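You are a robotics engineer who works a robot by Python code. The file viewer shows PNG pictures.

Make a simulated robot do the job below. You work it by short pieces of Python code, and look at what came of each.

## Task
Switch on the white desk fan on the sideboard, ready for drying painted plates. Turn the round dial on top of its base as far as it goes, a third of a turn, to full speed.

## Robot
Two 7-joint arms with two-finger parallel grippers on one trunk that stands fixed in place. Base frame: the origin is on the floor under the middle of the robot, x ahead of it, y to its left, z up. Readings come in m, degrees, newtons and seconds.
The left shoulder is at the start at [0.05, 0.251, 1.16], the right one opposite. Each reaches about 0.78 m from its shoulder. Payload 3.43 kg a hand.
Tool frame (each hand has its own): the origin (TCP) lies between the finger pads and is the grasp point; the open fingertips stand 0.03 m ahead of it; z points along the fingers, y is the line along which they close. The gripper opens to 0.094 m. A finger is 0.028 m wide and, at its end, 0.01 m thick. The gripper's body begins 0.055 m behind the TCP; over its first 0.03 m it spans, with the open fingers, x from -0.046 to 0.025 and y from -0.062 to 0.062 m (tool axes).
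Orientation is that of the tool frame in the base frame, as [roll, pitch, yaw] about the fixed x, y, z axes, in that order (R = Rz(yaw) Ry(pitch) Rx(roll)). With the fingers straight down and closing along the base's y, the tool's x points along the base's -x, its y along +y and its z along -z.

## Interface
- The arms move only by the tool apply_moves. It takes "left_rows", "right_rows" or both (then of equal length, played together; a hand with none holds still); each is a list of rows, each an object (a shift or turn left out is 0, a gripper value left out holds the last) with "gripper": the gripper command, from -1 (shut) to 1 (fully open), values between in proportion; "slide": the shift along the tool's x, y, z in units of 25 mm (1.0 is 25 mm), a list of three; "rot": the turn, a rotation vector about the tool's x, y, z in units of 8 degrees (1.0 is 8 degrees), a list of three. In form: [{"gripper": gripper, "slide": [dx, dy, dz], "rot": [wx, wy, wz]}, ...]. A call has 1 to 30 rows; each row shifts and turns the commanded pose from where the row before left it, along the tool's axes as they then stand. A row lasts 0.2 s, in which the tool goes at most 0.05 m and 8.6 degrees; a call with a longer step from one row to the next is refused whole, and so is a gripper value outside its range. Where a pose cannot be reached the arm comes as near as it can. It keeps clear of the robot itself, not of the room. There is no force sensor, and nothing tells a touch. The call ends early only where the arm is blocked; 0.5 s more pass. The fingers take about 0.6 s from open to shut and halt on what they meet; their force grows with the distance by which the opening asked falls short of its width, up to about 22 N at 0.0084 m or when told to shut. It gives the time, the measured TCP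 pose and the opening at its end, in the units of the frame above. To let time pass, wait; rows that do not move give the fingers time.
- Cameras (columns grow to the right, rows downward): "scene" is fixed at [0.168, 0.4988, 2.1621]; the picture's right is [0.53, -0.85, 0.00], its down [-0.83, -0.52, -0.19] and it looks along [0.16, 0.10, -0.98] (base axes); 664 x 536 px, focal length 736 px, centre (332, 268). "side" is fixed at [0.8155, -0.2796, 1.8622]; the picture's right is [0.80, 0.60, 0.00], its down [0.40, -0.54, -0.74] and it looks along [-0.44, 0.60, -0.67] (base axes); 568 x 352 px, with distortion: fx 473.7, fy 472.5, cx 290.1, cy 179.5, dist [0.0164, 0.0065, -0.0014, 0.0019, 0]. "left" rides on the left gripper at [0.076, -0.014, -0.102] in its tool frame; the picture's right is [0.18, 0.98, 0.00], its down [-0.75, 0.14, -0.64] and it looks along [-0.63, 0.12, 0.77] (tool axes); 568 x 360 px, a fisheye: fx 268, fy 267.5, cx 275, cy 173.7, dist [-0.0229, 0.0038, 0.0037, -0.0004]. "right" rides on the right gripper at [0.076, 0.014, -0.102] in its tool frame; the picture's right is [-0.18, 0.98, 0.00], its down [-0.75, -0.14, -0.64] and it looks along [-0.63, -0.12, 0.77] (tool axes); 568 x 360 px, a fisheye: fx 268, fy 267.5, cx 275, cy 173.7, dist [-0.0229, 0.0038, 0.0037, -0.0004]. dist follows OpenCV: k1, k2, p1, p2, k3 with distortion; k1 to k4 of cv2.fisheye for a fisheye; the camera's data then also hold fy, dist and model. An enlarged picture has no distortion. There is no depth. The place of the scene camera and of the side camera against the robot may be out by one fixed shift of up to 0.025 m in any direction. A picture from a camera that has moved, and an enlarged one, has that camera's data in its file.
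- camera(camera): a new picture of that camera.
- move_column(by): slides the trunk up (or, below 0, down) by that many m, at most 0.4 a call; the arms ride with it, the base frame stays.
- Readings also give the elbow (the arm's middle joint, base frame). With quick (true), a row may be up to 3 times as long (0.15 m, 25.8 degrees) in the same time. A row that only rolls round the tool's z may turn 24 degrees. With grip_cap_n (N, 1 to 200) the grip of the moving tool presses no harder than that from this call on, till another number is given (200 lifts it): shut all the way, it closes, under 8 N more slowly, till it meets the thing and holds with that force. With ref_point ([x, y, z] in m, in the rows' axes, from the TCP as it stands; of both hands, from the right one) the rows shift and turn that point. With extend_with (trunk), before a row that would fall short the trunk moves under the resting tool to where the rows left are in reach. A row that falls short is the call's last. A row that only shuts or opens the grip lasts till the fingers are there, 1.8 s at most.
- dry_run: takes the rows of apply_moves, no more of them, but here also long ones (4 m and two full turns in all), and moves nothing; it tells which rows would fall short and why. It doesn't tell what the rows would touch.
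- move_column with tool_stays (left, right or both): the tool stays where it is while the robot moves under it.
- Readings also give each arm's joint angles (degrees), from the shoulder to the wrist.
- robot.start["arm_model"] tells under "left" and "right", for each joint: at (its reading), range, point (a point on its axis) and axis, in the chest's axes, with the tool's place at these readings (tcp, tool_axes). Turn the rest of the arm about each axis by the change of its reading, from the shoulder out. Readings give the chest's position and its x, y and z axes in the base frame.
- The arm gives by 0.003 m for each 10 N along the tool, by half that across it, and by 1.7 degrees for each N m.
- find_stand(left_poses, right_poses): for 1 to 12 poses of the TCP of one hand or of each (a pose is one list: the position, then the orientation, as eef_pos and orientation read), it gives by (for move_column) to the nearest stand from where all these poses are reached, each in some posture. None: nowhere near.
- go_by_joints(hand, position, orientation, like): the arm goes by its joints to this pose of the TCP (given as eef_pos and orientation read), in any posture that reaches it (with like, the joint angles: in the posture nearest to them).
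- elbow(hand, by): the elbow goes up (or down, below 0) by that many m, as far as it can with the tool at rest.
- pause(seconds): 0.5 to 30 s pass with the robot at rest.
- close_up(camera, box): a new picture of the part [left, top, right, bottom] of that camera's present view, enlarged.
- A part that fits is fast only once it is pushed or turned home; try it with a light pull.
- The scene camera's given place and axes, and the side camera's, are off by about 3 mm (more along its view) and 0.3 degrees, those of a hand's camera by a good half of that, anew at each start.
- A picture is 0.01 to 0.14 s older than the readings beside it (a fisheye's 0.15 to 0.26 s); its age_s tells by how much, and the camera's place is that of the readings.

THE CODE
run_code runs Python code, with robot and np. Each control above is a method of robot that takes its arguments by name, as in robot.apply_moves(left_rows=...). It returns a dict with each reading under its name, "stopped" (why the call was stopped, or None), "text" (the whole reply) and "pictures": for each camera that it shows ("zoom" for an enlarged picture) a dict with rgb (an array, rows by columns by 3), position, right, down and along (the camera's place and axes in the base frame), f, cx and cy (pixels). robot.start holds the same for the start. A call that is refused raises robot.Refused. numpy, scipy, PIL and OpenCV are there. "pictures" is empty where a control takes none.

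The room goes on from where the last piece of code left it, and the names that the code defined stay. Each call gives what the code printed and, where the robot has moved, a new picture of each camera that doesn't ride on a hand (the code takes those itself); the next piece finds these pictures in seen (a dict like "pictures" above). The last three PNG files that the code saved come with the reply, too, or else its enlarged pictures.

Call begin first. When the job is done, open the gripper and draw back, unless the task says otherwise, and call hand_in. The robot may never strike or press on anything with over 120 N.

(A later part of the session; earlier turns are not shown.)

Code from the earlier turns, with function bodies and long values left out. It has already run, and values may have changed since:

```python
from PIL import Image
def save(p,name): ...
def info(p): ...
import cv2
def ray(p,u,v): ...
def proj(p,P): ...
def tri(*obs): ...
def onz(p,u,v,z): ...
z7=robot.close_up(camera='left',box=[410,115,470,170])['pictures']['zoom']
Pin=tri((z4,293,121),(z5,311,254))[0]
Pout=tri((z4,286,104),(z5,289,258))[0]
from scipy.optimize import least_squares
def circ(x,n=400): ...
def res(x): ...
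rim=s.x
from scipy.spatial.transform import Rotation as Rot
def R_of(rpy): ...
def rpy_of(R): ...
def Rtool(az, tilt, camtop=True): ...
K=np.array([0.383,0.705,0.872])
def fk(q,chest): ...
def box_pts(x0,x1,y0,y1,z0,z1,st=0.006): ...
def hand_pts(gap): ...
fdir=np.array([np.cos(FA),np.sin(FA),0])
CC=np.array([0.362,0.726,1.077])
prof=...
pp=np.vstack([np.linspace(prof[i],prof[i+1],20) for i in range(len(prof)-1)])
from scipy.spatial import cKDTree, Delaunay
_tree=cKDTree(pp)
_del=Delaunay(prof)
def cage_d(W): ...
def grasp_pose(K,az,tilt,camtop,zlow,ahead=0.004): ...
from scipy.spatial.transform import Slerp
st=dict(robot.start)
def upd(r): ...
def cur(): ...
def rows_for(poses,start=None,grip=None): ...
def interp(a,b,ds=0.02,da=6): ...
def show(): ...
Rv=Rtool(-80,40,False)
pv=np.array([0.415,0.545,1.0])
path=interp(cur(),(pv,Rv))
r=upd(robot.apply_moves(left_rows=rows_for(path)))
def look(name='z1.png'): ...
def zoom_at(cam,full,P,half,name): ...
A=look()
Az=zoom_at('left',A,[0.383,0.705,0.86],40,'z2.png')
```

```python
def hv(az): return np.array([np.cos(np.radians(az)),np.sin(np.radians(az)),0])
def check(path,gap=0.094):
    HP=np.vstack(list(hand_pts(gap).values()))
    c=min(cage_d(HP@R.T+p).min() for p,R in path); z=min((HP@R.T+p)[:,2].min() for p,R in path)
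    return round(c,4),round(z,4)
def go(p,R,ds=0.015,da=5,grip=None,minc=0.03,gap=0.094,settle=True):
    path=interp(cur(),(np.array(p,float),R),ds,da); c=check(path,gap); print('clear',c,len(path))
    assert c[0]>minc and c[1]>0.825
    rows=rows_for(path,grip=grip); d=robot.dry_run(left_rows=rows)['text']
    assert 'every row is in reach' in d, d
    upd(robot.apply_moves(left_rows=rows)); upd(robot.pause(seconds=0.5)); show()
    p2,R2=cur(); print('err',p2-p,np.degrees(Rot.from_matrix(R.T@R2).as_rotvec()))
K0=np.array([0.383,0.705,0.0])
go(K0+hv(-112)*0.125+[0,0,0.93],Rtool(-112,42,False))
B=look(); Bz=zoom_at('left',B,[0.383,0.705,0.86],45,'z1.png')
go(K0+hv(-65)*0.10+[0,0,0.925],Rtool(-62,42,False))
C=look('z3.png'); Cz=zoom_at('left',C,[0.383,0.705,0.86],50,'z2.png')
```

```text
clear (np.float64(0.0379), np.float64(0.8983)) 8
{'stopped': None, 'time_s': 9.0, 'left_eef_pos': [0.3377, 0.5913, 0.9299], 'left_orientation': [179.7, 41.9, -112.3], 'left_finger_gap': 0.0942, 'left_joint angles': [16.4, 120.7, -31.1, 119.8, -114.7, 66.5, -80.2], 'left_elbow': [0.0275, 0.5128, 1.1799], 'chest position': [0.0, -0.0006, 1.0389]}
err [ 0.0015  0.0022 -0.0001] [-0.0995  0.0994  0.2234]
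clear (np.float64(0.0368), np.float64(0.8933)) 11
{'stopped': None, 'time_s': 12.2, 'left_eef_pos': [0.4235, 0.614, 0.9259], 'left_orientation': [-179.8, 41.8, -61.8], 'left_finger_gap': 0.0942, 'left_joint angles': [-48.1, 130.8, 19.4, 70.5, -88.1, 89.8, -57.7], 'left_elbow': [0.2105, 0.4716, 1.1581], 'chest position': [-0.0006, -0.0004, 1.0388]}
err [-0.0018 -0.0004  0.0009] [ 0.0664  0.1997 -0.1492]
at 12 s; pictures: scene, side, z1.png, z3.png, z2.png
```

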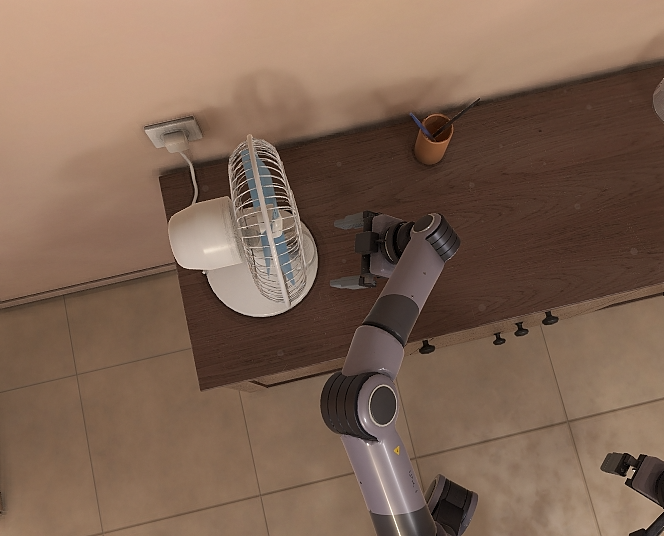

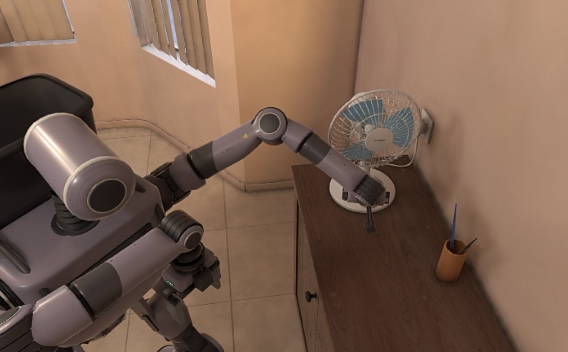

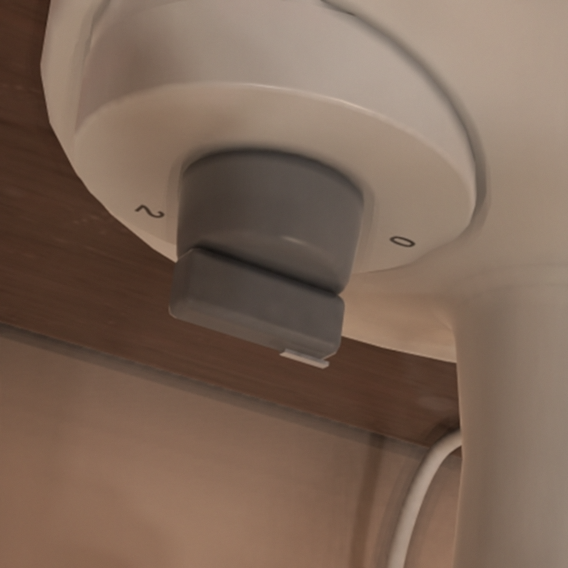

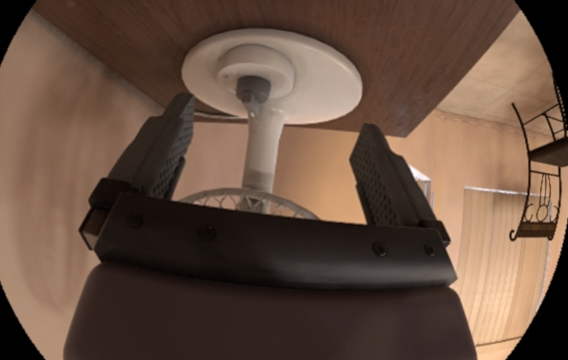

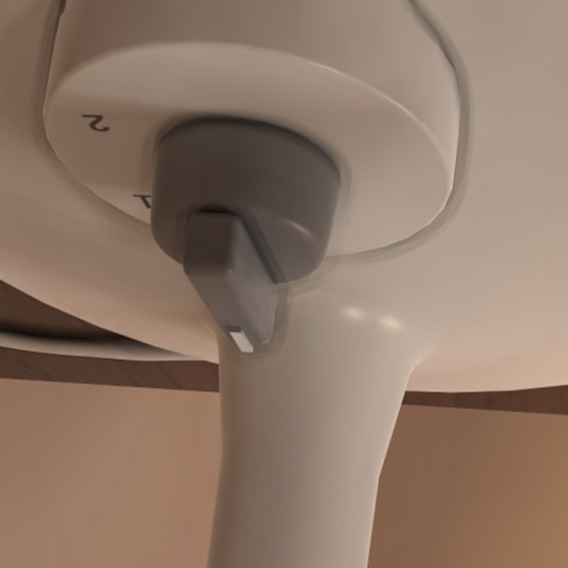

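```python
m_in,e=tri((Az,249,336),(Bz,283,353),(Cz,235,334),(z7,311,342)); print('in',m_in,e)
m_out,e=tri((Az,268,355),(Bz,326,365),(Cz,247,350),(z7,341,329)); print('out',m_out,e)
two,e=tri((Az,117,173),(Bz,150,211),(Cz,96,122),(z7,217,369)); print('2',two,e)
zero,e=tri((Bz,402,241),(z7,333,266)); print('0',zero,e)
print('1',onz(Cz,144,201,two[2]))
# fit circles
def hcirc(c,r,z,n=720):
    t=np.linspace(0,2*np.pi,n); return np.stack([c[0]+r*np.cos(t),c[1]+r*np.sin(t),z+0*t],1)
def d2(p,pts,Cc):
    uv=proj(p,Cc); return [np.linalg.norm(uv-np.array(q),axis=1).min() for q in pts]
pl={'A':(Az,[(78,160),(110,97),(200,66),(300,77),(400,137),(428,200),(400,255),(350,277),(120,235)]),
    'B':(Bz,[(75,150),(120,103),(220,82),(320,93),(420,135),(475,200),(440,248),(380,268),(130,227)]),
    'C':(Cz,[(46,120),(75,67),(180,42),(300,58),(400,103),(452,175),(420,230),(350,253),(100,198)])}
kb={'A':(Az,[(175,165),(200,146),(240,140),(290,152),(325,182)]),'B':(Bz,[(186,170),(210,153),(260,149),(320,164),(358,192)]),'C':(Cz,[(160,140),(185,122),(230,117),(290,131),(332,161)])}
def res(x):
    o=[]
    for p,pts in pl.values(): o+=d2(p,pts,hcirc(x[:2],x[3],x[2],3000))
    return np.array(o)
s=least_squares(res,[0.385,0.704,0.851,0.034],x_scale=0.001,diff_step=1e-4); print('plinth',s.x,res(s.x).round(1))
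PL=s.x
def res2(x):
    o=[]
    for p,pts in kb.values(): o+=d2(p,pts,hcirc(x[:2],x[3],x[2],3000))
    return np.array(o)
s2=least_squares(res2,[PL[0],PL[1],PL[2],0.015],x_scale=0.001,diff_step=1e-4); print('knob',s2.x,res2(s2.x).round(1))
for nm,P in (('0',zero),('2',two),('out',m_out),('1',onz(Cz,144,201,two[2]))): print(nm,np.degrees(np.arctan2(P[1]-PL[1],P[0]-PL[0])),np.hypot(P[1]-PL[1],P[0]-PL[0]))
def overlay(p,curves,name):
    im=np.ascontiguousarray(np.asarray(p['rgb']).astype('uint8')).copy()
    for Cc,col in curves:
        uv=proj(p,Cc); cv2.polylines(im,[np.round(uv*8).astype(np.int32)],False,col,1,cv2.LINE_AA,3)
    Image.fromarray(im).save(name)
def knob_curves(c,ang,zp,zk,zt,r=0.0155):
    d=hv(ang); n=hv(ang+90); c3=np.array([c[0],c[1],0])
    rect=lambda z:np.array([c3+d*a*0.015+n*b*0.005+[0,0,z] for a,b in((1,1),(1,-1),(-1,-1),(-1,1),(1,1))])
    return [(hcirc(c,PL[3],zp),(0,255,0)),(hcirc(c,r,zp),(255,255,0)),(hcirc(c,r,zk),(255,0,0)),(rect(zt),(0,255,255))]
for p,nm in ((Az,'z1.png'),(Bz,'z2.png'),(Cz,'z3.png')): overlay(p,knob_curves(PL,135,PL[2],PL[2]+0.016,m_in[2]-0.0005),nm)
```

```text
in [0.3871 0.7191 0.8623] [0.0027, 0.0017, 0.001, 0.0025]
out [0.381  0.7256 0.8618] [0.0029, 0.0017, 0.0012, 0.0026]
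2 [0.4175 0.7225 0.8339] [0.0029, 0.0021, 0.0011, 0.0029]
0 [0.3738 0.7397 0.8326] [0.001, 0.001]
1 [0.3977 0.741  0.8339]
plinth [0.3922 0.7108 0.8351 0.0352] [ 3.5  6.1 11.2 11.8  7.2  0.8  6.5 11.3  6.2  7.2 15.9  9.7  6.6  5.6
  5.2  6.5  7.   8.5  1.   2.2  1.9  2.1  2.7  0.6  0.7  0.1  2.1]
knob [0.3925 0.7107 0.8355 0.0157] [ 4.9  8.   9.1  8.8  5.8  8.2 11.2 10.   8.3  1.1  0.1  0.2  0.1  0.3
  0.6]
0 122.42425642600742 0.03432621243583146
2 24.891899255305603 0.027897850768427362
out 126.99685479758776 0.018637848279320603
1 79.74404979549014 0.030722424224239448
at 12 s; pictures: z1.png, z2.png, z3.png
```

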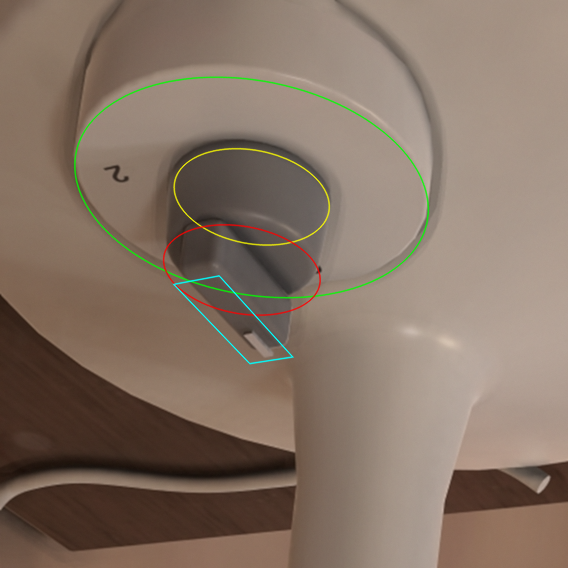

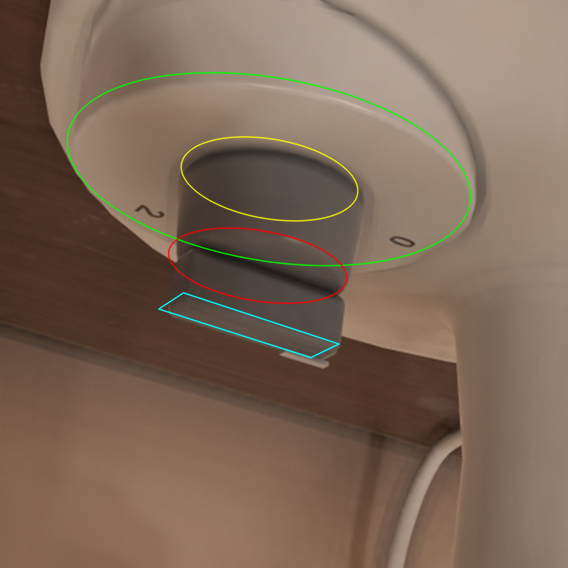

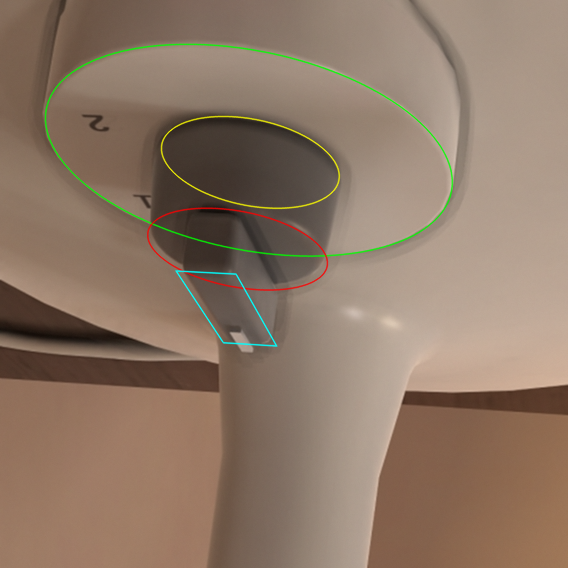

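```python
SH=((m_in-Pin)+(m_out-Pout))/2; print('shift',SH)
def shifted(p):
    q=dict(p); q['position']=np.array(p['position'])+SH; return q
rimx=rim.copy(); rimx[:3]+=SH; 
def boxc(x0,x1,y0,y1,z0,z1):
    v=np.array([(x0,y0,z0),(x1,y0,z0),(x1,y1,z0),(x0,y1,z0),(x0,y0,z0),(x0,y0,z1),(x1,y0,z1),(x1,y0,z0),(x1,y0,z1),(x1,y1,z1),(x1,y1,z0),(x1,y1,z1),(x0,y1,z1),(x0,y1,z0),(x0,y1,z1),(x0,y0,z1)],float); return v
def hand_curves(gap,pose=None):
    p,R=pose or cur()
    L=[(boxc(-.014,.014,gap/2,gap/2+.01,-.055,.03),(0,255,0)),(boxc(-.014,.014,-gap/2,-gap/2-.01,-.055,.03),(0,255,0)),(boxc(-.027,.027,-.058,.058,-.11,-.055),(255,255,0)),(boxc(-.048,-.02,-.02,.02,-.105,-.055),(255,0,0)),(boxc(.06,.105,-.036,.004,-.135,-.092),(0,255,255))]
    return [(v@R.T+p,c) for v,c in L]
zs=robot.close_up(camera='scene',box=[300,190,470,320])['pictures']['zoom']; overlay(shifted(zs),hand_curves(0.094),'z1.png')
zd=robot.close_up(camera='side',box=[320,150,430,245])['pictures']['zoom']; overlay(shifted(zd),hand_curves(0.094),'z2.png')
zl=robot.close_up(camera='left',box=[130,20,430,240])['pictures']['zoom']; overlay(zl,hand_curves(0.094)[:2]+[(circ(rimx),(255,0,0))],'z3.png')
```

```text
shift [ 0.0112  0.0053 -0.0153]
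at 12 s; pictures: z1.png, z2.png, z3.png
```

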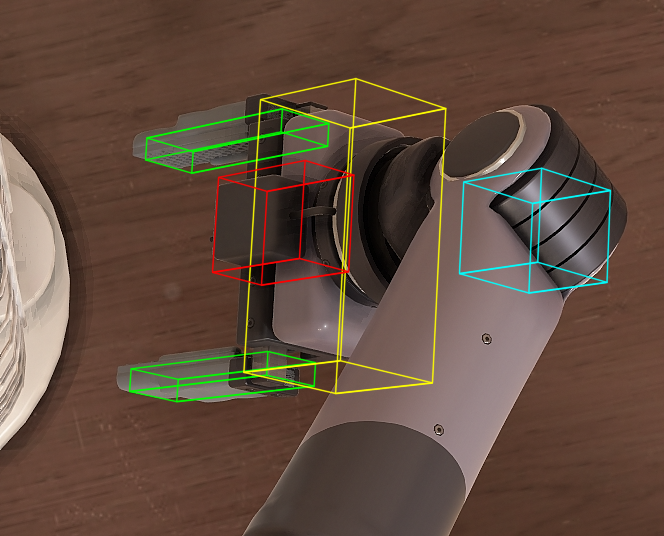

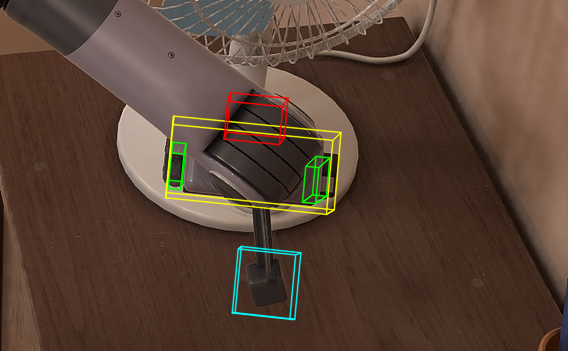

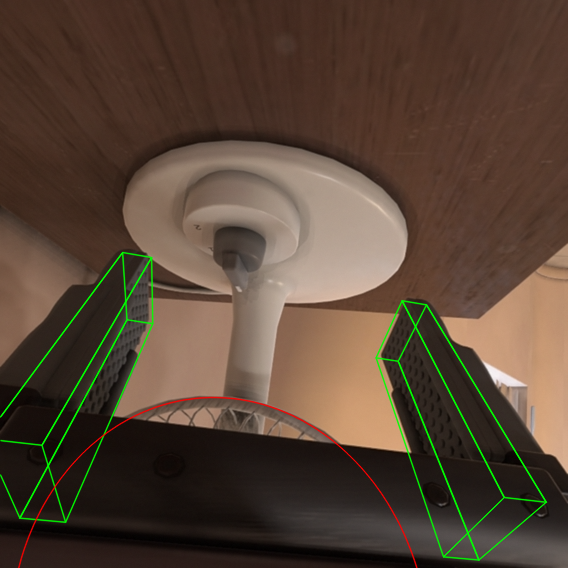

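```python
CC=np.array([0.362,0.727,1.0775])+SH
def hand_pts(gap):
    P={}
    P['fing']=np.vstack([box_pts(-.014,.014,s*gap/2,s*(gap/2+.011),-0.01,.03) for s in(1,-1)]+[box_pts(-.016,.016,s*gap/2,s*(gap/2+.018),-0.055,-.01) for s in(1,-1)])
    P['body']=box_pts(-.026,.026,-.056,.056,-.105,-.055)
    P['box']=box_pts(-.047,-.02,-.018,.018,-.09,-.055)
    t=np.linspace(0,2*np.pi,30); P['wrist']=np.array([[.04*np.cos(a),.04*np.sin(a),z] for a in t for z in np.linspace(-.235,-.105,15)])
    P['cam']=np.vstack([box_pts(.06,.1,-.032,.002,-.13,-.094),box_pts(.03,.08,-.025,0,-.14,-.115)])
    return P
KC=np.array([0.3925,0.7108,0.835])
for tilt in (55,60,63,66):
    s=''
    for az in (-55,-75,-95,-105,-115,-125):
        p,R=grasp_pose(KC,az,tilt,False,0.839,0.003)
        H=hand_pts(0.05); ds={k:cage_d(v@R.T+p).min() for k,v in H.items()}; k=min(ds,key=ds.get)
        s+=f' {az}:{ds[k]*1000:.0f}({k})'
    low=min((v@R.T+p)[:,2].min() for k,v in H.items() if k!='fing')
    print(tilt,s,'low %.3f'%low)
for az0 in (-52,-56,-60):
    g=grasp_pose(KC,az0,60,False,0.839,0.003); pre=(g[0]-g[1][:,2]*0.05,g[1])
    path=interp(cur(),pre,0.04,8)+interp(pre,g,0.04)+[grasp_pose(KC,a,60,False,0.839,0.003) for a in np.arange(az0-6,-116,-6)]
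    print(az0,len(path),robot.dry_run(left_rows=rows_for(path))['text'])
```

```text
55  -55:24(box) -75:18(box) -95:10(box) -105:5(box) -115:1(box) -125:-5(box) low 0.840
60  -55:33(box) -75:27(box) -95:18(box) -105:12(box) -115:8(box) -125:4(box) low 0.827
63  -55:38(box) -75:32(box) -95:22(box) -105:17(box) -115:12(box) -125:8(box) low 0.819
66  -55:44(box) -75:37(box) -95:27(box) -105:21(box) -115:17(box) -125:12(box) low 0.811
-52 15 left hand would fall short: row 3, 5 (row 3: joint 1, 2 at its end (1 is at the shoulder); short by 0.011 m and 4.0 degrees; another posture of the arm reaches the last pose; with extend_with the robot looks for a place from which the rows are in reach)
-56 14 left hand would fall short: row 4, 5 (row 4: joint 1, 2 at its end (1 is at the shoulder); short by 0.017 m and 0.0 degrees; another posture of the arm reaches the last pose; with extend_with the robot looks for a place from which the rows are in reach)
-60 14 every row is in reach
at 12 s; pictures: scene, side
```

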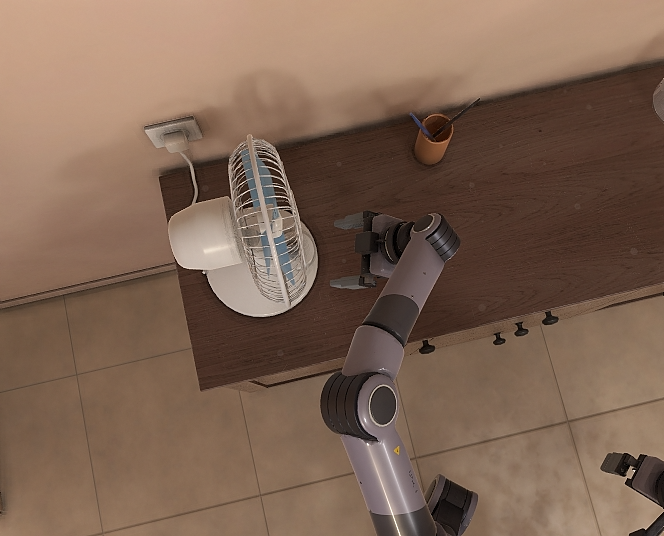

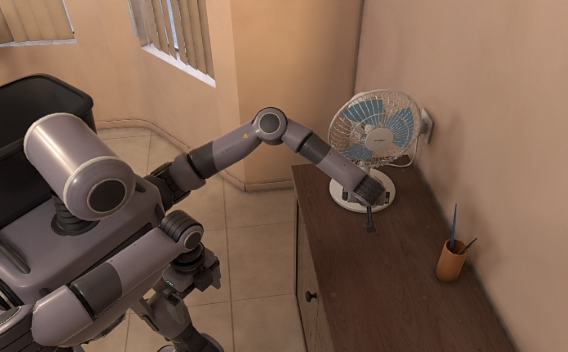

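```python
upd(robot.move_column(by=-0.07,tool_stays='left')); show()
for az0 in (-52,-56,-60):
    g=grasp_pose(KC,az0,61,False,0.839,0.003); pre=(g[0]-g[1][:,2]*0.05,g[1])
    path=interp(cur(),pre,0.04,8)+interp(pre,g,0.04)+[grasp_pose(KC,a,61,False,0.839,0.003) for a in np.arange(az0-6,-116,-6)]
    print(az0,len(path),robot.dry_run(left_rows=rows_for(path))['text'])
```

```text
{'stopped': None, 'time_s': 14.0, 'left_eef_pos': [0.4245, 0.6138, 0.9246], 'left_orientation': [-179.8, 41.8, -61.8], 'left_finger_gap': 0.0942, 'left_joint angles': [-41.8, 132.1, 20.8, 67.2, -88.1, 96.6, -64.2], 'left_elbow': [0.2012, 0.4668, 1.113], 'chest position': [0.0006, 0.0003, 0.9726]}
-52 15 every row is in reach
-56 14 every row is in reach
-60 14 every row is in reach
at 14 s; pictures: scene, side
```

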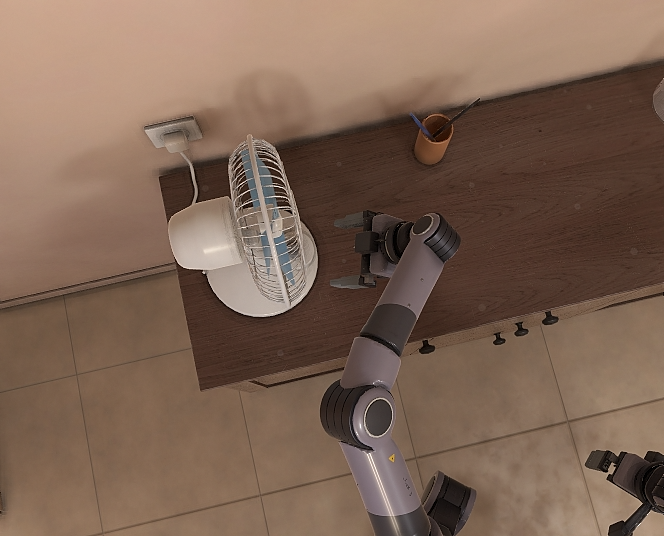

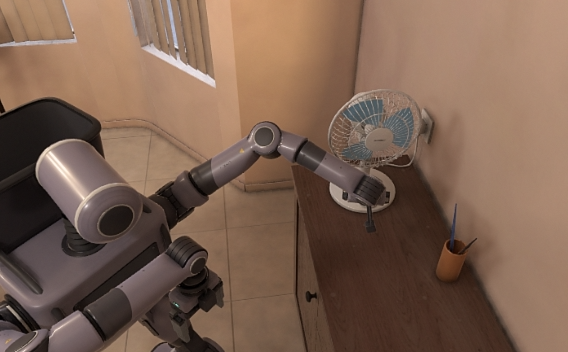

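```python
def go(p,R,ds=0.015,da=5,grip=None,minc=0.015,gap=0.05,minz=0.815):
    path=interp(cur(),(np.array(p,float),R),ds,da); c=check(path,gap); print('clear',c,len(path))
    assert c[0]>minc and c[1]>minz
    rows=rows_for(path,grip=grip); d=robot.dry_run(left_rows=rows)['text']
    assert 'every row is in reach' in d, d
    r=upd(robot.apply_moves(left_rows=rows)); 
    if r['stopped']: print('STOPPED',r['text'])
    upd(robot.pause(seconds=0.5)); show()
    p2,R2=cur(); print('err',p2-p,np.degrees(Rot.from_matrix(R.T@R2).as_rotvec()))
G=lambda w: 2*w/0.0942-1
TILT=61; AZ0=-56
g=grasp_pose(KC,AZ0,TILT,False,0.839,0.003)
go(g[0]-g[1][:,2]*0.04,g[1],ds=0.01,da=3,grip=G(0.05))
E=look('z1.png'); Ez=zoom_at('left',E,[KC[0],KC[1],0.85],75,'z2.png')
overlay(Ez,hand_curves(st['left_finger_gap'])[:2]+knob_curves(KC,133,0.835,0.850,0.861),'z3.png')
```

```text
clear (np.float64(0.0564), np.float64(0.8433)) 7
{'stopped': None, 'time_s': 16.4, 'left_eef_pos': [0.4205, 0.6676, 0.8877], 'left_orientation': [-180.0, 60.9, -56.1], 'left_finger_gap': 0.0502, 'left_joint angles': [-59.2, 137.8, 15.2, 53.5, -92.9, 94.7, -62.0], 'left_elbow': [0.2541, 0.4457, 1.0717], 'chest position': [0.0006, 0.0003, 0.9726]}
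err [-0.0008 -0.0006  0.0025] [0.0874 0.1    0.0486]
at 16 s; pictures: scene, side, z1.png, z2.png, z3.png
```

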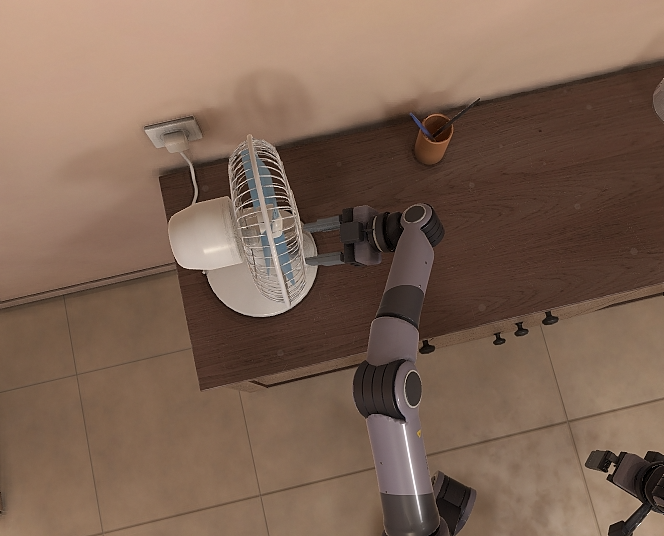

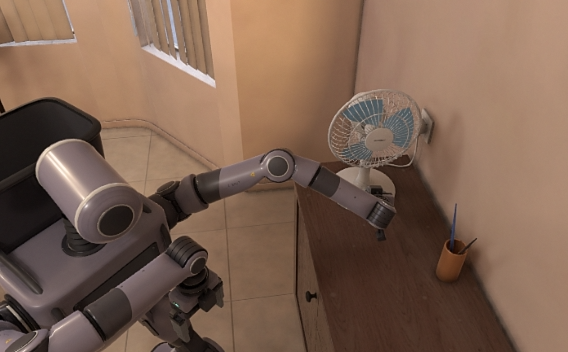

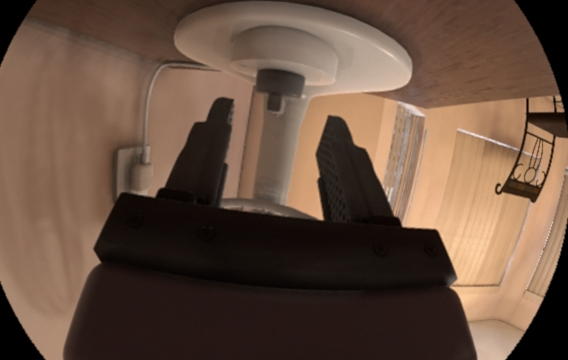

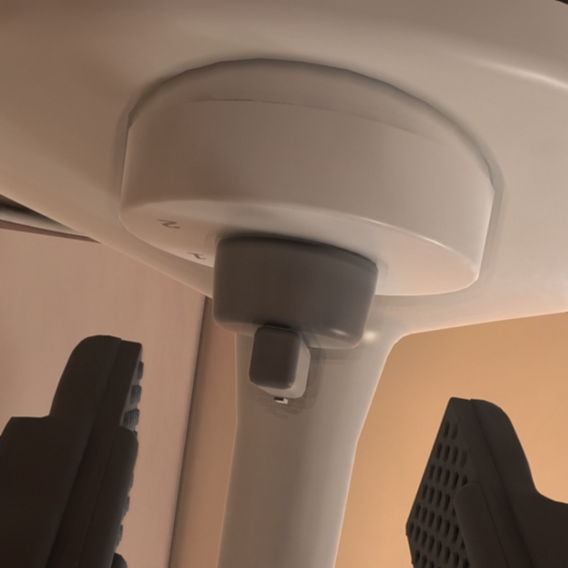

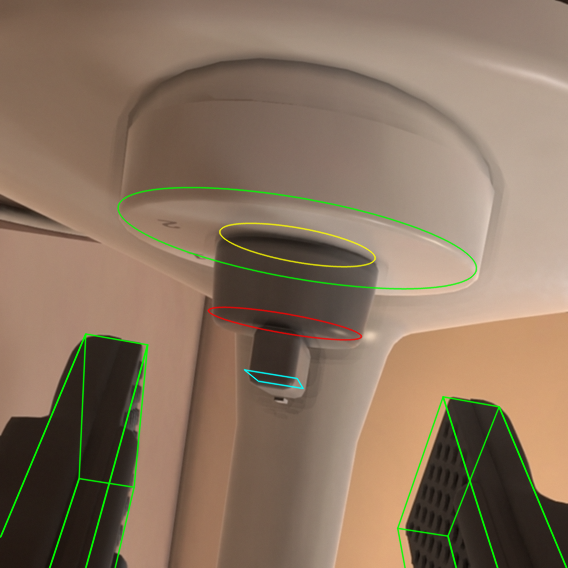

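```python
plE=[(120,215),(150,203),(220,199),(300,205),(380,222),(440,245),(478,275),(440,292),(390,295),(160,250)]
def sil_res(p,c,r,pts):
    # distance (px) of silhouette points from vertical cylinder of radius r about c
    out=[]
    for u,v in pts:
        o,d=ray(p,u,v); n=np.array([-d[1],d[0]]); n/=np.linalg.norm(n)
        out.append((abs((np.array(c[:2])-o[:2])@n)-r)*p['f']/np.linalg.norm(np.array(c[:2])-o[:2]))
    return out
views={'A':(Az,pl['A'][1],[(168,215),(329,205)]),'B':(Bz,pl['B'][1],[(178,220),(361,225)]),'C':(Cz,pl['C'][1],[(152,190),(338,205)]),'E':(Ez,plE,[(214,275),(374,298)])}
def resb(x):
    c=x[:3]; rp,rk=x[3:5]; o=[]
    for i,(p,pts,sl) in enumerate(views.values()):
        off=x[5+3*i:8+3*i]; cc=c+off
        o+=[v/1.5 for v in d2(p,pts,hcirc(cc,rp,cc[2],4000))]+[v/1.0 for v in sil_res(p,cc,rk,sl)]+list(off/0.0013)
    return np.array(o)
x0=np.r_[KC,0.0352,0.0155,np.zeros(12)]
def lsq(fun,x0,h=1e-4):
    jac=lambda x: np.stack([(fun(x+h*e)-fun(x-h*e))/(2*h) for e in np.eye(len(x))],1)
    return least_squares(fun,x0,jac=jac,x_scale=0.001,max_nfev=40)
sb=lsq(resb,x0); print(sb.x[:5]); print(sb.x[5:].reshape(-1,3)); print(resb(sb.x).round(1))
KE=sb.x[:3]+sb.x[-3:]; print('knob in the frame of the present reading',KE)
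PL[3]=sb.x[3]; RK=sb.x[4]
overlay(Ez,hand_curves(st['left_finger_gap'])[:2]+knob_curves(KE,133,KE[2],KE[2]+0.015,KE[2]+0.026,RK),'z3.png')
```

```text
[0.3925 0.7093 0.8359 0.0348 0.0157]
[[ 0.0001 -0.     -0.002 ]
 [-0.0015  0.0014  0.0008]
 [ 0.0009 -0.001   0.0004]
 [ 0.0006 -0.0004  0.0009]]
[ 1.1  1.   0.4  0.9  0.2  0.1  0.6  1.4  1.5 -0.7 -1.3  0.1 -0.  -1.6
  0.8  2.4  0.7  1.6  0.1  0.7  1.6  0.7  3.1  0.2 -0.1 -1.2  1.1  0.6
  0.7  0.6  0.2  0.3  0.6  0.4  0.4  0.3  1.9 -0.   0.4  0.7 -0.8  0.3
  0.3  2.3  0.8  1.4  1.7  0.2  0.3  1.2  0.1  1.7  0.9  0.8  0.4 -0.3
  0.7]
knob in the frame of the present reading [0.3931 0.7089 0.8368]
at 16 s; pictures: z3.png
```

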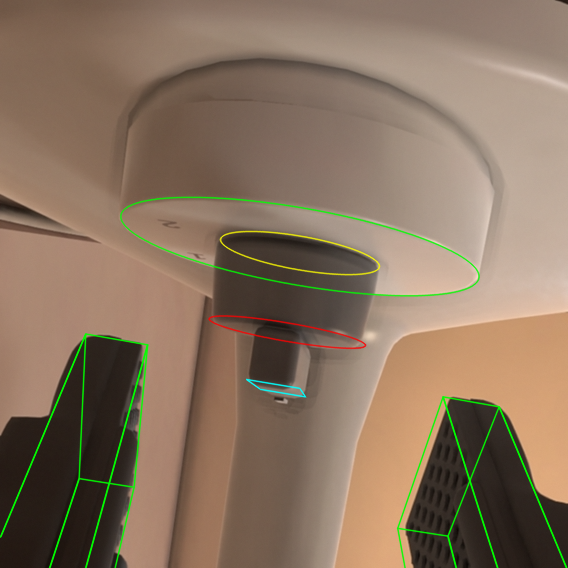

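```python
cmd=cur()
def run(path,grip=None,minc=0.012,gap=0.05,minz=0.815,**kw):
    global cmd
    c=check(path,gap); print('clear',c,len(path)); assert c[0]>minc and c[1]>minz
    rows=rows_for(path,start=cmd,grip=grip); d=robot.dry_run(left_rows=rows)['text']
    assert 'every row is in reach' in d, d
    r=upd(robot.apply_moves(left_rows=rows,**kw))
    if r['stopped']: print('STOPPED',r['text'])
    cmd=path[-1]
    upd(robot.pause(seconds=0.5)); show()
    p2,R2=cur(); print('err',p2-cmd[0],np.degrees(Rot.from_matrix(cmd[1].T@R2).as_rotvec()))
def at_cmd(p):
    # the picture with its camera placed by the nominal pose instead of the noisy reading
    q=dict(p); q['position']=np.array(p['position'])+cmd[0]-cur()[0]; return q
GP=lambda az,dz=0.0: grasp_pose(KE,az,TILT,False,KE[2]+0.0035+dz,0.003)
def inspect(ang):
    F=look('z1.png'); Fz=zoom_at('left',F,[KE[0],KE[1],0.85],85,'z2.png')
    overlay(at_cmd(Fz),hand_curves(st['left_finger_gap'],cmd)[:2]+knob_curves(KE,ang,KE[2],KE[2]+0.015,KE[2]+0.026,RK),'z3.png')
    return F,Fz
run(interp(cmd,GP(AZ0),0.005,3))
F,Fz=inspect(133)
```

```text
clear (np.float64(0.0354), np.float64(0.8252)) 8
{'stopped': None, 'time_s': 18.7, 'left_eef_pos': [0.4008, 0.6976, 0.8661], 'left_orientation': [179.9, 60.9, -56.1], 'left_finger_gap': 0.0502, 'left_joint angles': [-60.2, 134.4, 13.4, 53.5, -94.3, 90.7, -62.0], 'left_elbow': [0.2434, 0.4577, 1.0602], 'chest position': [0.0006, 0.0003, 0.9726]}
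err [-0.0015  0.0023 -0.0009] [-0.0126  0.1     0.0486]
at 19 s; pictures: scene, side, z1.png, z2.png, z3.png
```

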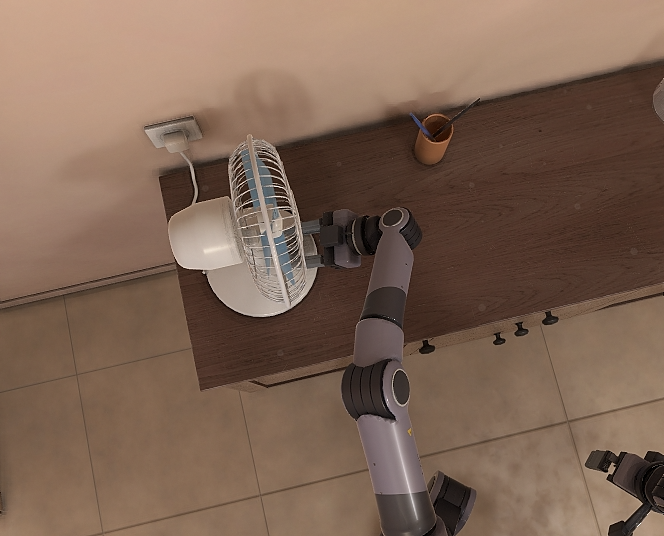

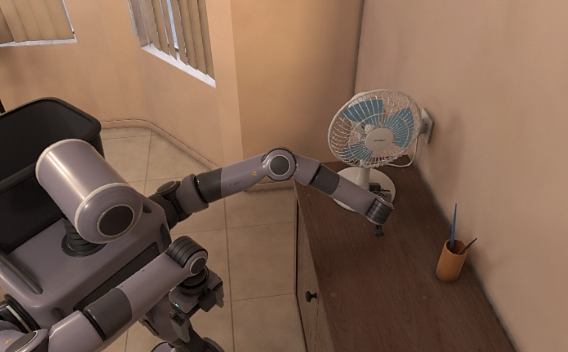

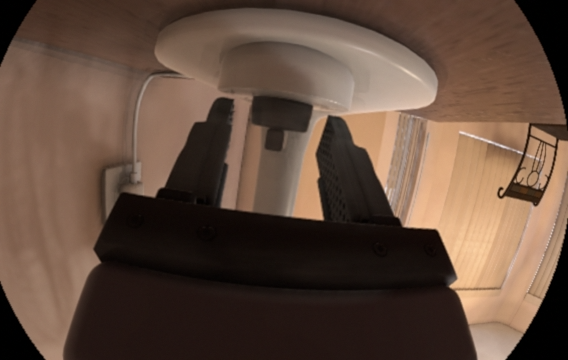

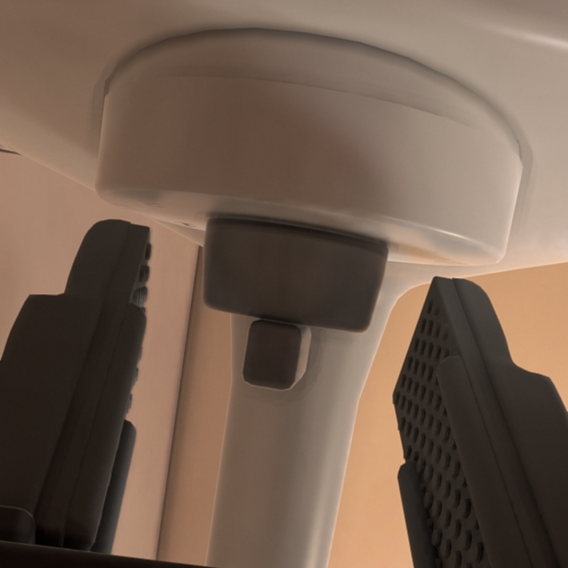

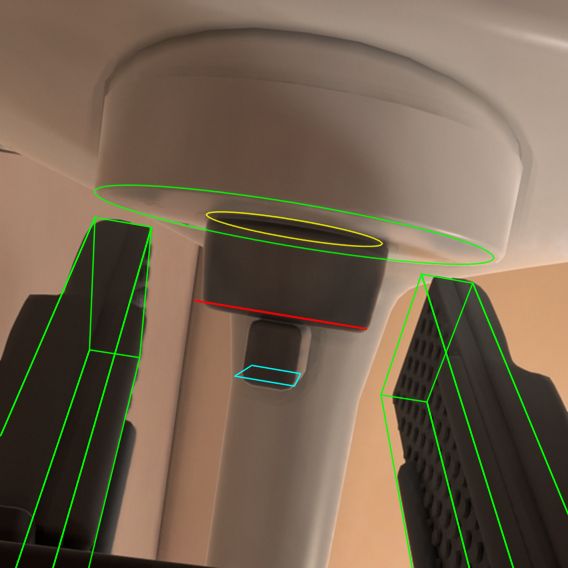

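```python
def edge_row(img,row,u0,u1):
    g=np.asarray(img,float).mean(2)[row-2:row+3].mean(0); d=np.abs(np.gradient(cv2.GaussianBlur(g[None],(0,0),1.0)[0]))
    i=u0+np.argmax(d[u0:u1]); a,b,c=d[i-1:i+2]; return i+0.5*(a-c)/(a-2*b+c)
def cyl_from(p,L,Rr,r):
    o,d1=ray(p,*L); o,d2_=ray(p,*Rr); a1=np.arctan2(d1[1],d1[0]); a2=np.arctan2(d2_[1],d2_[0])
    m=(a1+a2)/2; half=abs(a1-a2)/2; dist=r/np.sin(half)
    return o[:2]+dist*np.array([np.cos(m),np.sin(m)]),dist,half
for nm,p,(rl,ul),(rr,ur) in (('E plinth',Ez,(200,121),(255,482)),('F plinth',Fz,(175,98),(240,510)),('E knob',Ez,(285,214),(308,372)),('F knob',Fz,(275,204),(298,377))):
    L=(edge_row(p['rgb'],rl,ul-8,ul+8),rl); Rr=(edge_row(p['rgb'],rr,ur-8,ur+8),rr)
    print(nm,L,Rr,cyl_from(p,L,Rr,0.0352 if 'pl' in nm else 0.0157),p['position'])
print(KE)
```

```text
E plinth (np.float64(123.12340548505347), 200) (np.float64(482.278393996048), 255) (array([0.3915, 0.7108]), np.float64(0.17805250559902105), np.float64(0.19900543624355205)) [0.503  0.572  0.8713]
F plinth (np.float64(97.17512199214696), 175) (np.float64(507.85108977007616), 240) (array([0.392 , 0.7092]), np.float64(0.14199155470868488), np.float64(0.25051412397622297)) [0.4834 0.6006 0.8502]
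E knob (np.float64(213.26344275572066), 285) (np.float64(368.4235410175023), 308) (array([0.3915, 0.7114]), np.float64(0.17852038927207353), np.float64(0.08805889924596633)) [0.503  0.572  0.8713]
F knob (np.float64(204.05965136845194), 275) (np.float64(376.6105097010919), 298) (array([0.3901, 0.7114]), np.float64(0.1448885306476442), np.float64(0.10857234557834383)) [0.4834 0.6006 0.8502]
[0.3931 0.7089 0.8368]
at 19 s; pictures: none, as the robot has not moved
```

```python
r=upd(robot.apply_moves(left_rows=[{'gripper':-1}],grip_cap_n=12)); upd(robot.pause(seconds=1.0)); show()
F,Fz=inspect(133)
```

```text
{'stopped': None, 'time_s': 21.3, 'left_eef_pos': [0.401, 0.6976, 0.8662], 'left_orientation': [-180.0, 60.9, -56.1], 'left_finger_gap': 0.0312, 'left_joint angles': [-60.2, 134.4, 13.4, 53.5, -94.3, 90.6, -62.0], 'left_elbow': [0.2434, 0.4577, 1.0602], 'chest position': [0.0006, 0.0003, 0.9726]}
at 21 s; pictures: scene, side, z1.png, z2.png, z3.png
```

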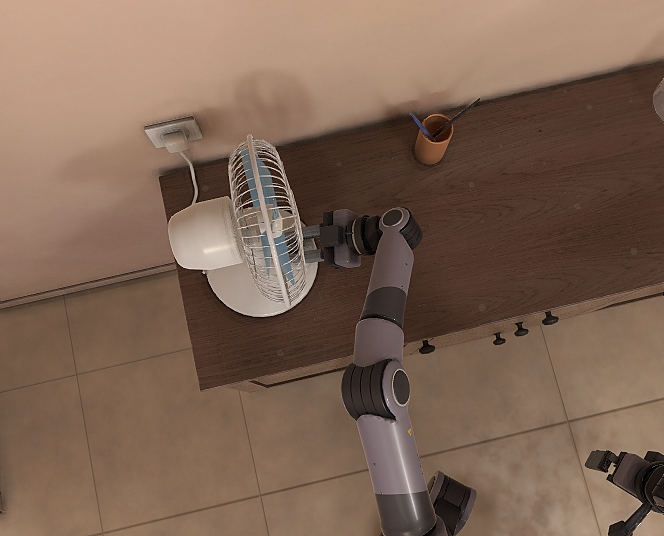

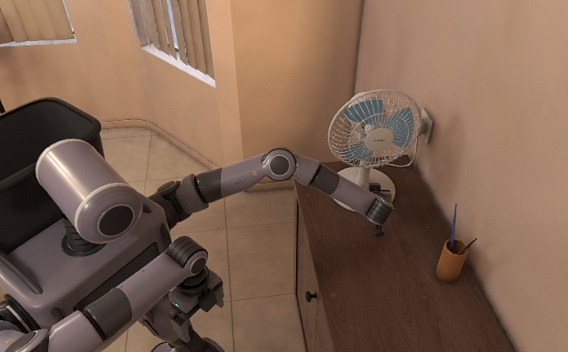

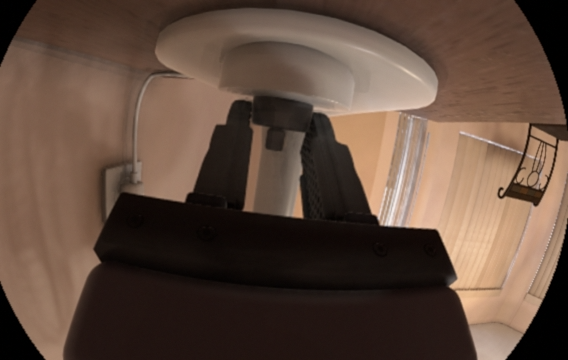

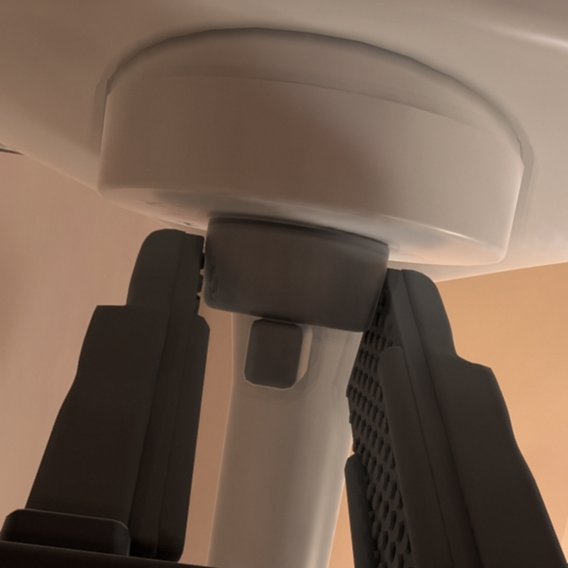

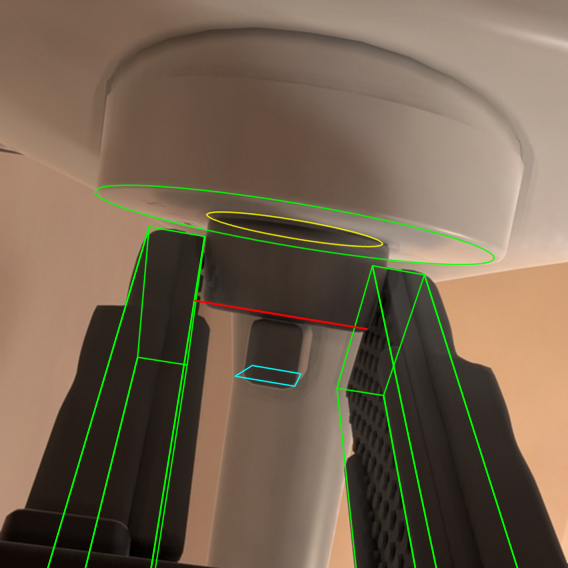

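```python
def arc(a0,a1,step=3.0):
    n=int(np.ceil(abs(a1-a0)/step)); return [GP(a) for a in np.linspace(a0,a1,n+1)[1:]]
run(arc(-56,-77),gap=0.032)
F,Fz=inspect(133-21)
```

```text
clear (np.float64(0.0283), np.float64(0.8252)) 7
{'stopped': None, 'time_s': 23.6, 'left_eef_pos': [0.3954, 0.694, 0.8664], 'left_orientation': [-179.9, 61.4, -76.7], 'left_finger_gap': 0.0312, 'left_joint angles': [-40.8, 127.5, 4.1, 79.4, -111.0, 80.6, -59.8], 'left_elbow': [0.185, 0.4861, 1.0932], 'chest position': [-0.0002, 0.0001, 0.9696]}
err [-0.0014  0.0011 -0.0006] [-0.1629 -0.4001 -0.1442]
at 24 s; pictures: scene, side, z1.png, z2.png, z3.png
```

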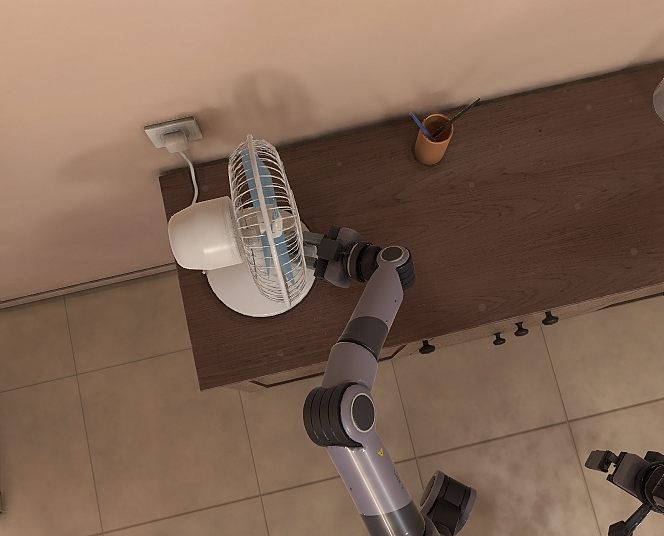

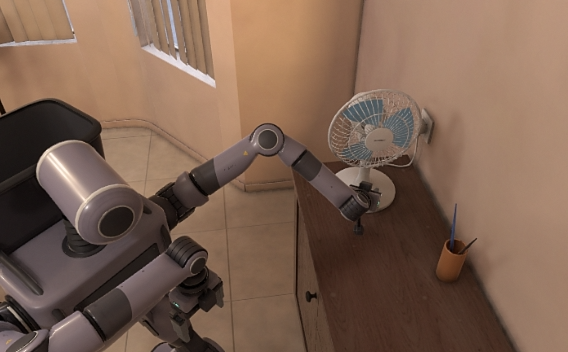

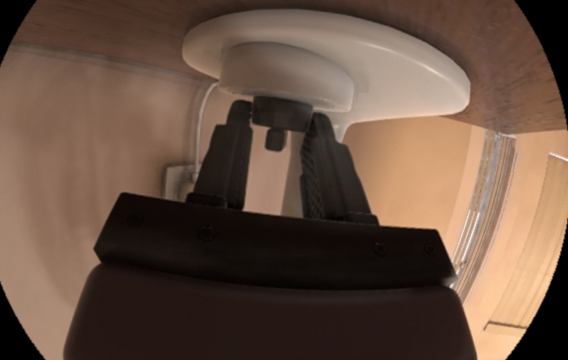

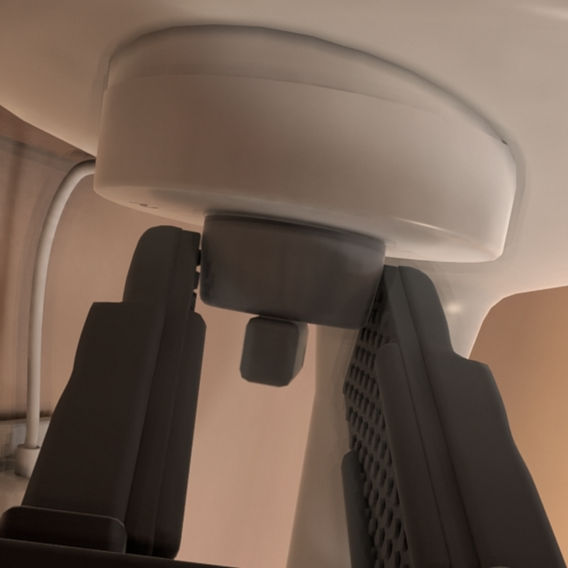

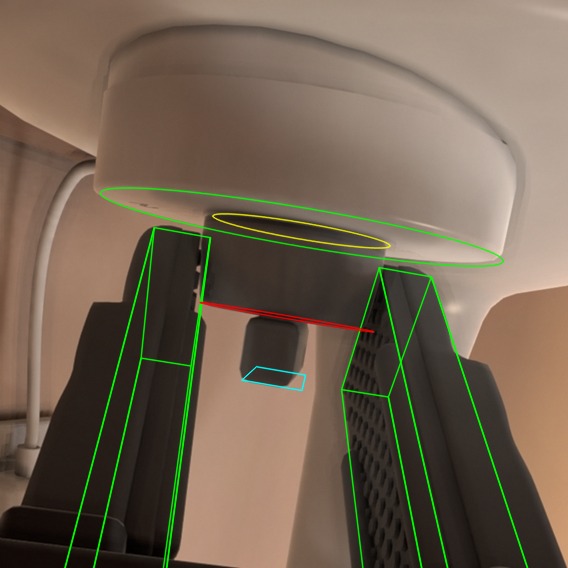

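```python
run(arc(-77,-101),gap=0.032)
F,Fz=inspect(133-45)
zs=robot.close_up(camera='side',box=[310,80,440,240])['pictures']['zoom']; save(zs,'z3.png')
```

```text
clear (np.float64(0.0167), np.float64(0.8252)) 8
{'stopped': None, 'time_s': 26.3, 'left_eef_pos': [0.389, 0.6946, 0.8658], 'left_orientation': [-179.9, 61.6, -101.0], 'left_finger_gap': 0.0312, 'left_joint angles': [-16.1, 119.8, -14.2, 97.9, -131.4, 66.4, -64.6], 'left_elbow': [0.1099, 0.5079, 1.1021], 'chest position': [-0.0001, 0.0, 0.97]}
err [-0.0009  0.0019 -0.0012] [ 0.1    -0.6     0.0005]
at 27 s; pictures: scene, side, z1.png, z2.png, z3.png
```

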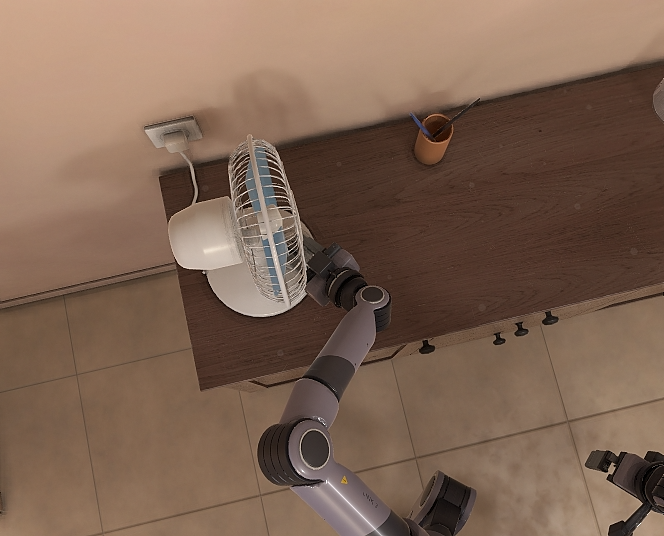

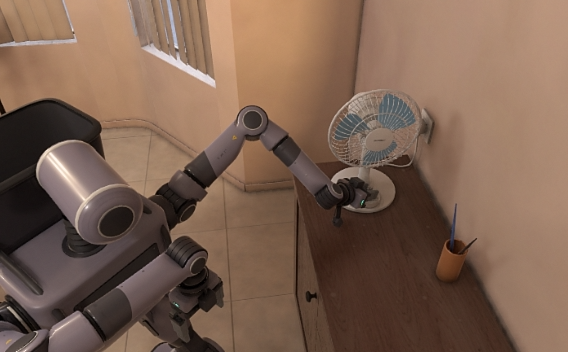

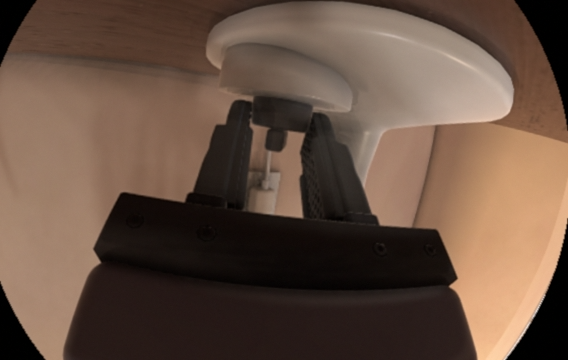

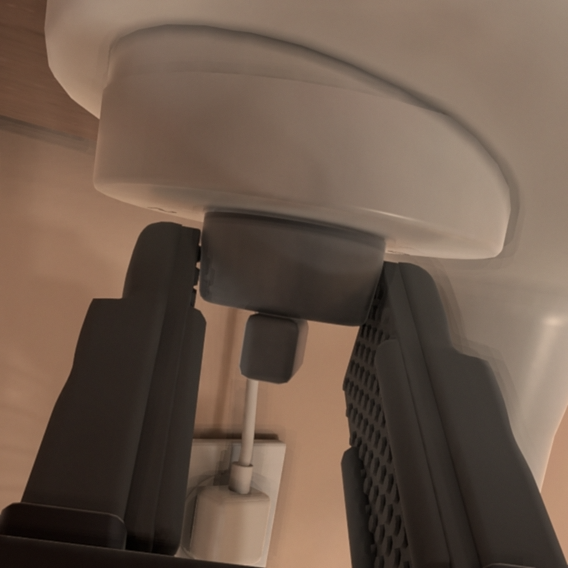

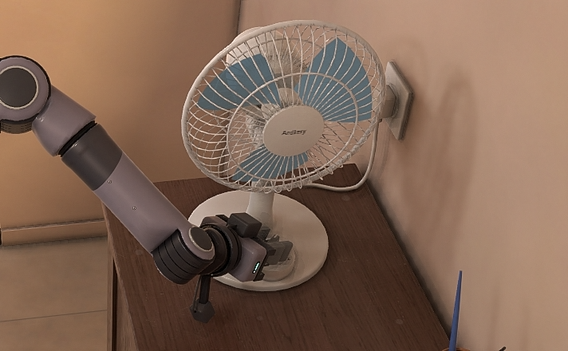

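```python
run([cmd,GP(-101,0.001),GP(-101,0.001),GP(-101,0.001),GP(-101,0.001)],grip=G(0.05)); 
F=look(); Fz=zoom_at('left',F,[KE[0],KE[1],0.85],85,'z1.png')
run([GP(a,0.001) for a in np.linspace(-101,-56,13)[1:]])
F=look('z2.png'); Fz=zoom_at('left',F,[KE[0],KE[1],0.85],85,'z2.png')
overlay(at_cmd(Fz),hand_curves(st['left_finger_gap'],cmd)[:2]+knob_curves(KE,88,KE[2],KE[2]+0.015,KE[2]+0.026,RK),'z3.png')
```

```text
clear (np.float64(0.016), np.float64(0.8252)) 5
{'stopped': None, 'time_s': 31.4, 'left_eef_pos': [0.3889, 0.6947, 0.8662], 'left_orientation': [179.3, 61.3, -101.2], 'left_finger_gap': 0.05, 'left_joint angles': [-16.6, 120.0, -13.6, 97.5, -130.4, 66.8, -65.2], 'left_elbow': [0.1106, 0.5117, 1.1], 'chest position': [-0.0002, 0.0001, 0.97]}
err [-0.001   0.002  -0.0018] [-0.5248 -0.3006  0.0947]
clear (np.float64(0.0181), np.float64(0.8262)) 12
{'stopped': None, 'time_s': 35.9, 'left_eef_pos': [0.4004, 0.6959, 0.8662], 'left_orientation': [-179.6, 61.4, -55.6], 'left_finger_gap': 0.05, 'left_joint angles': [-59.7, 134.4, 13.6, 54.0, -94.9, 91.3, -61.6], 'left_elbow': [0.2437, 0.4622, 1.0594], 'chest position': [-0.0002, 0.0001, 0.97]}
err [-0.0019  0.0006 -0.0018] [ 0.0495 -0.4007 -0.1913]
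at 36 s; pictures: scene, side, z1.png, z2.png, z3.png
```

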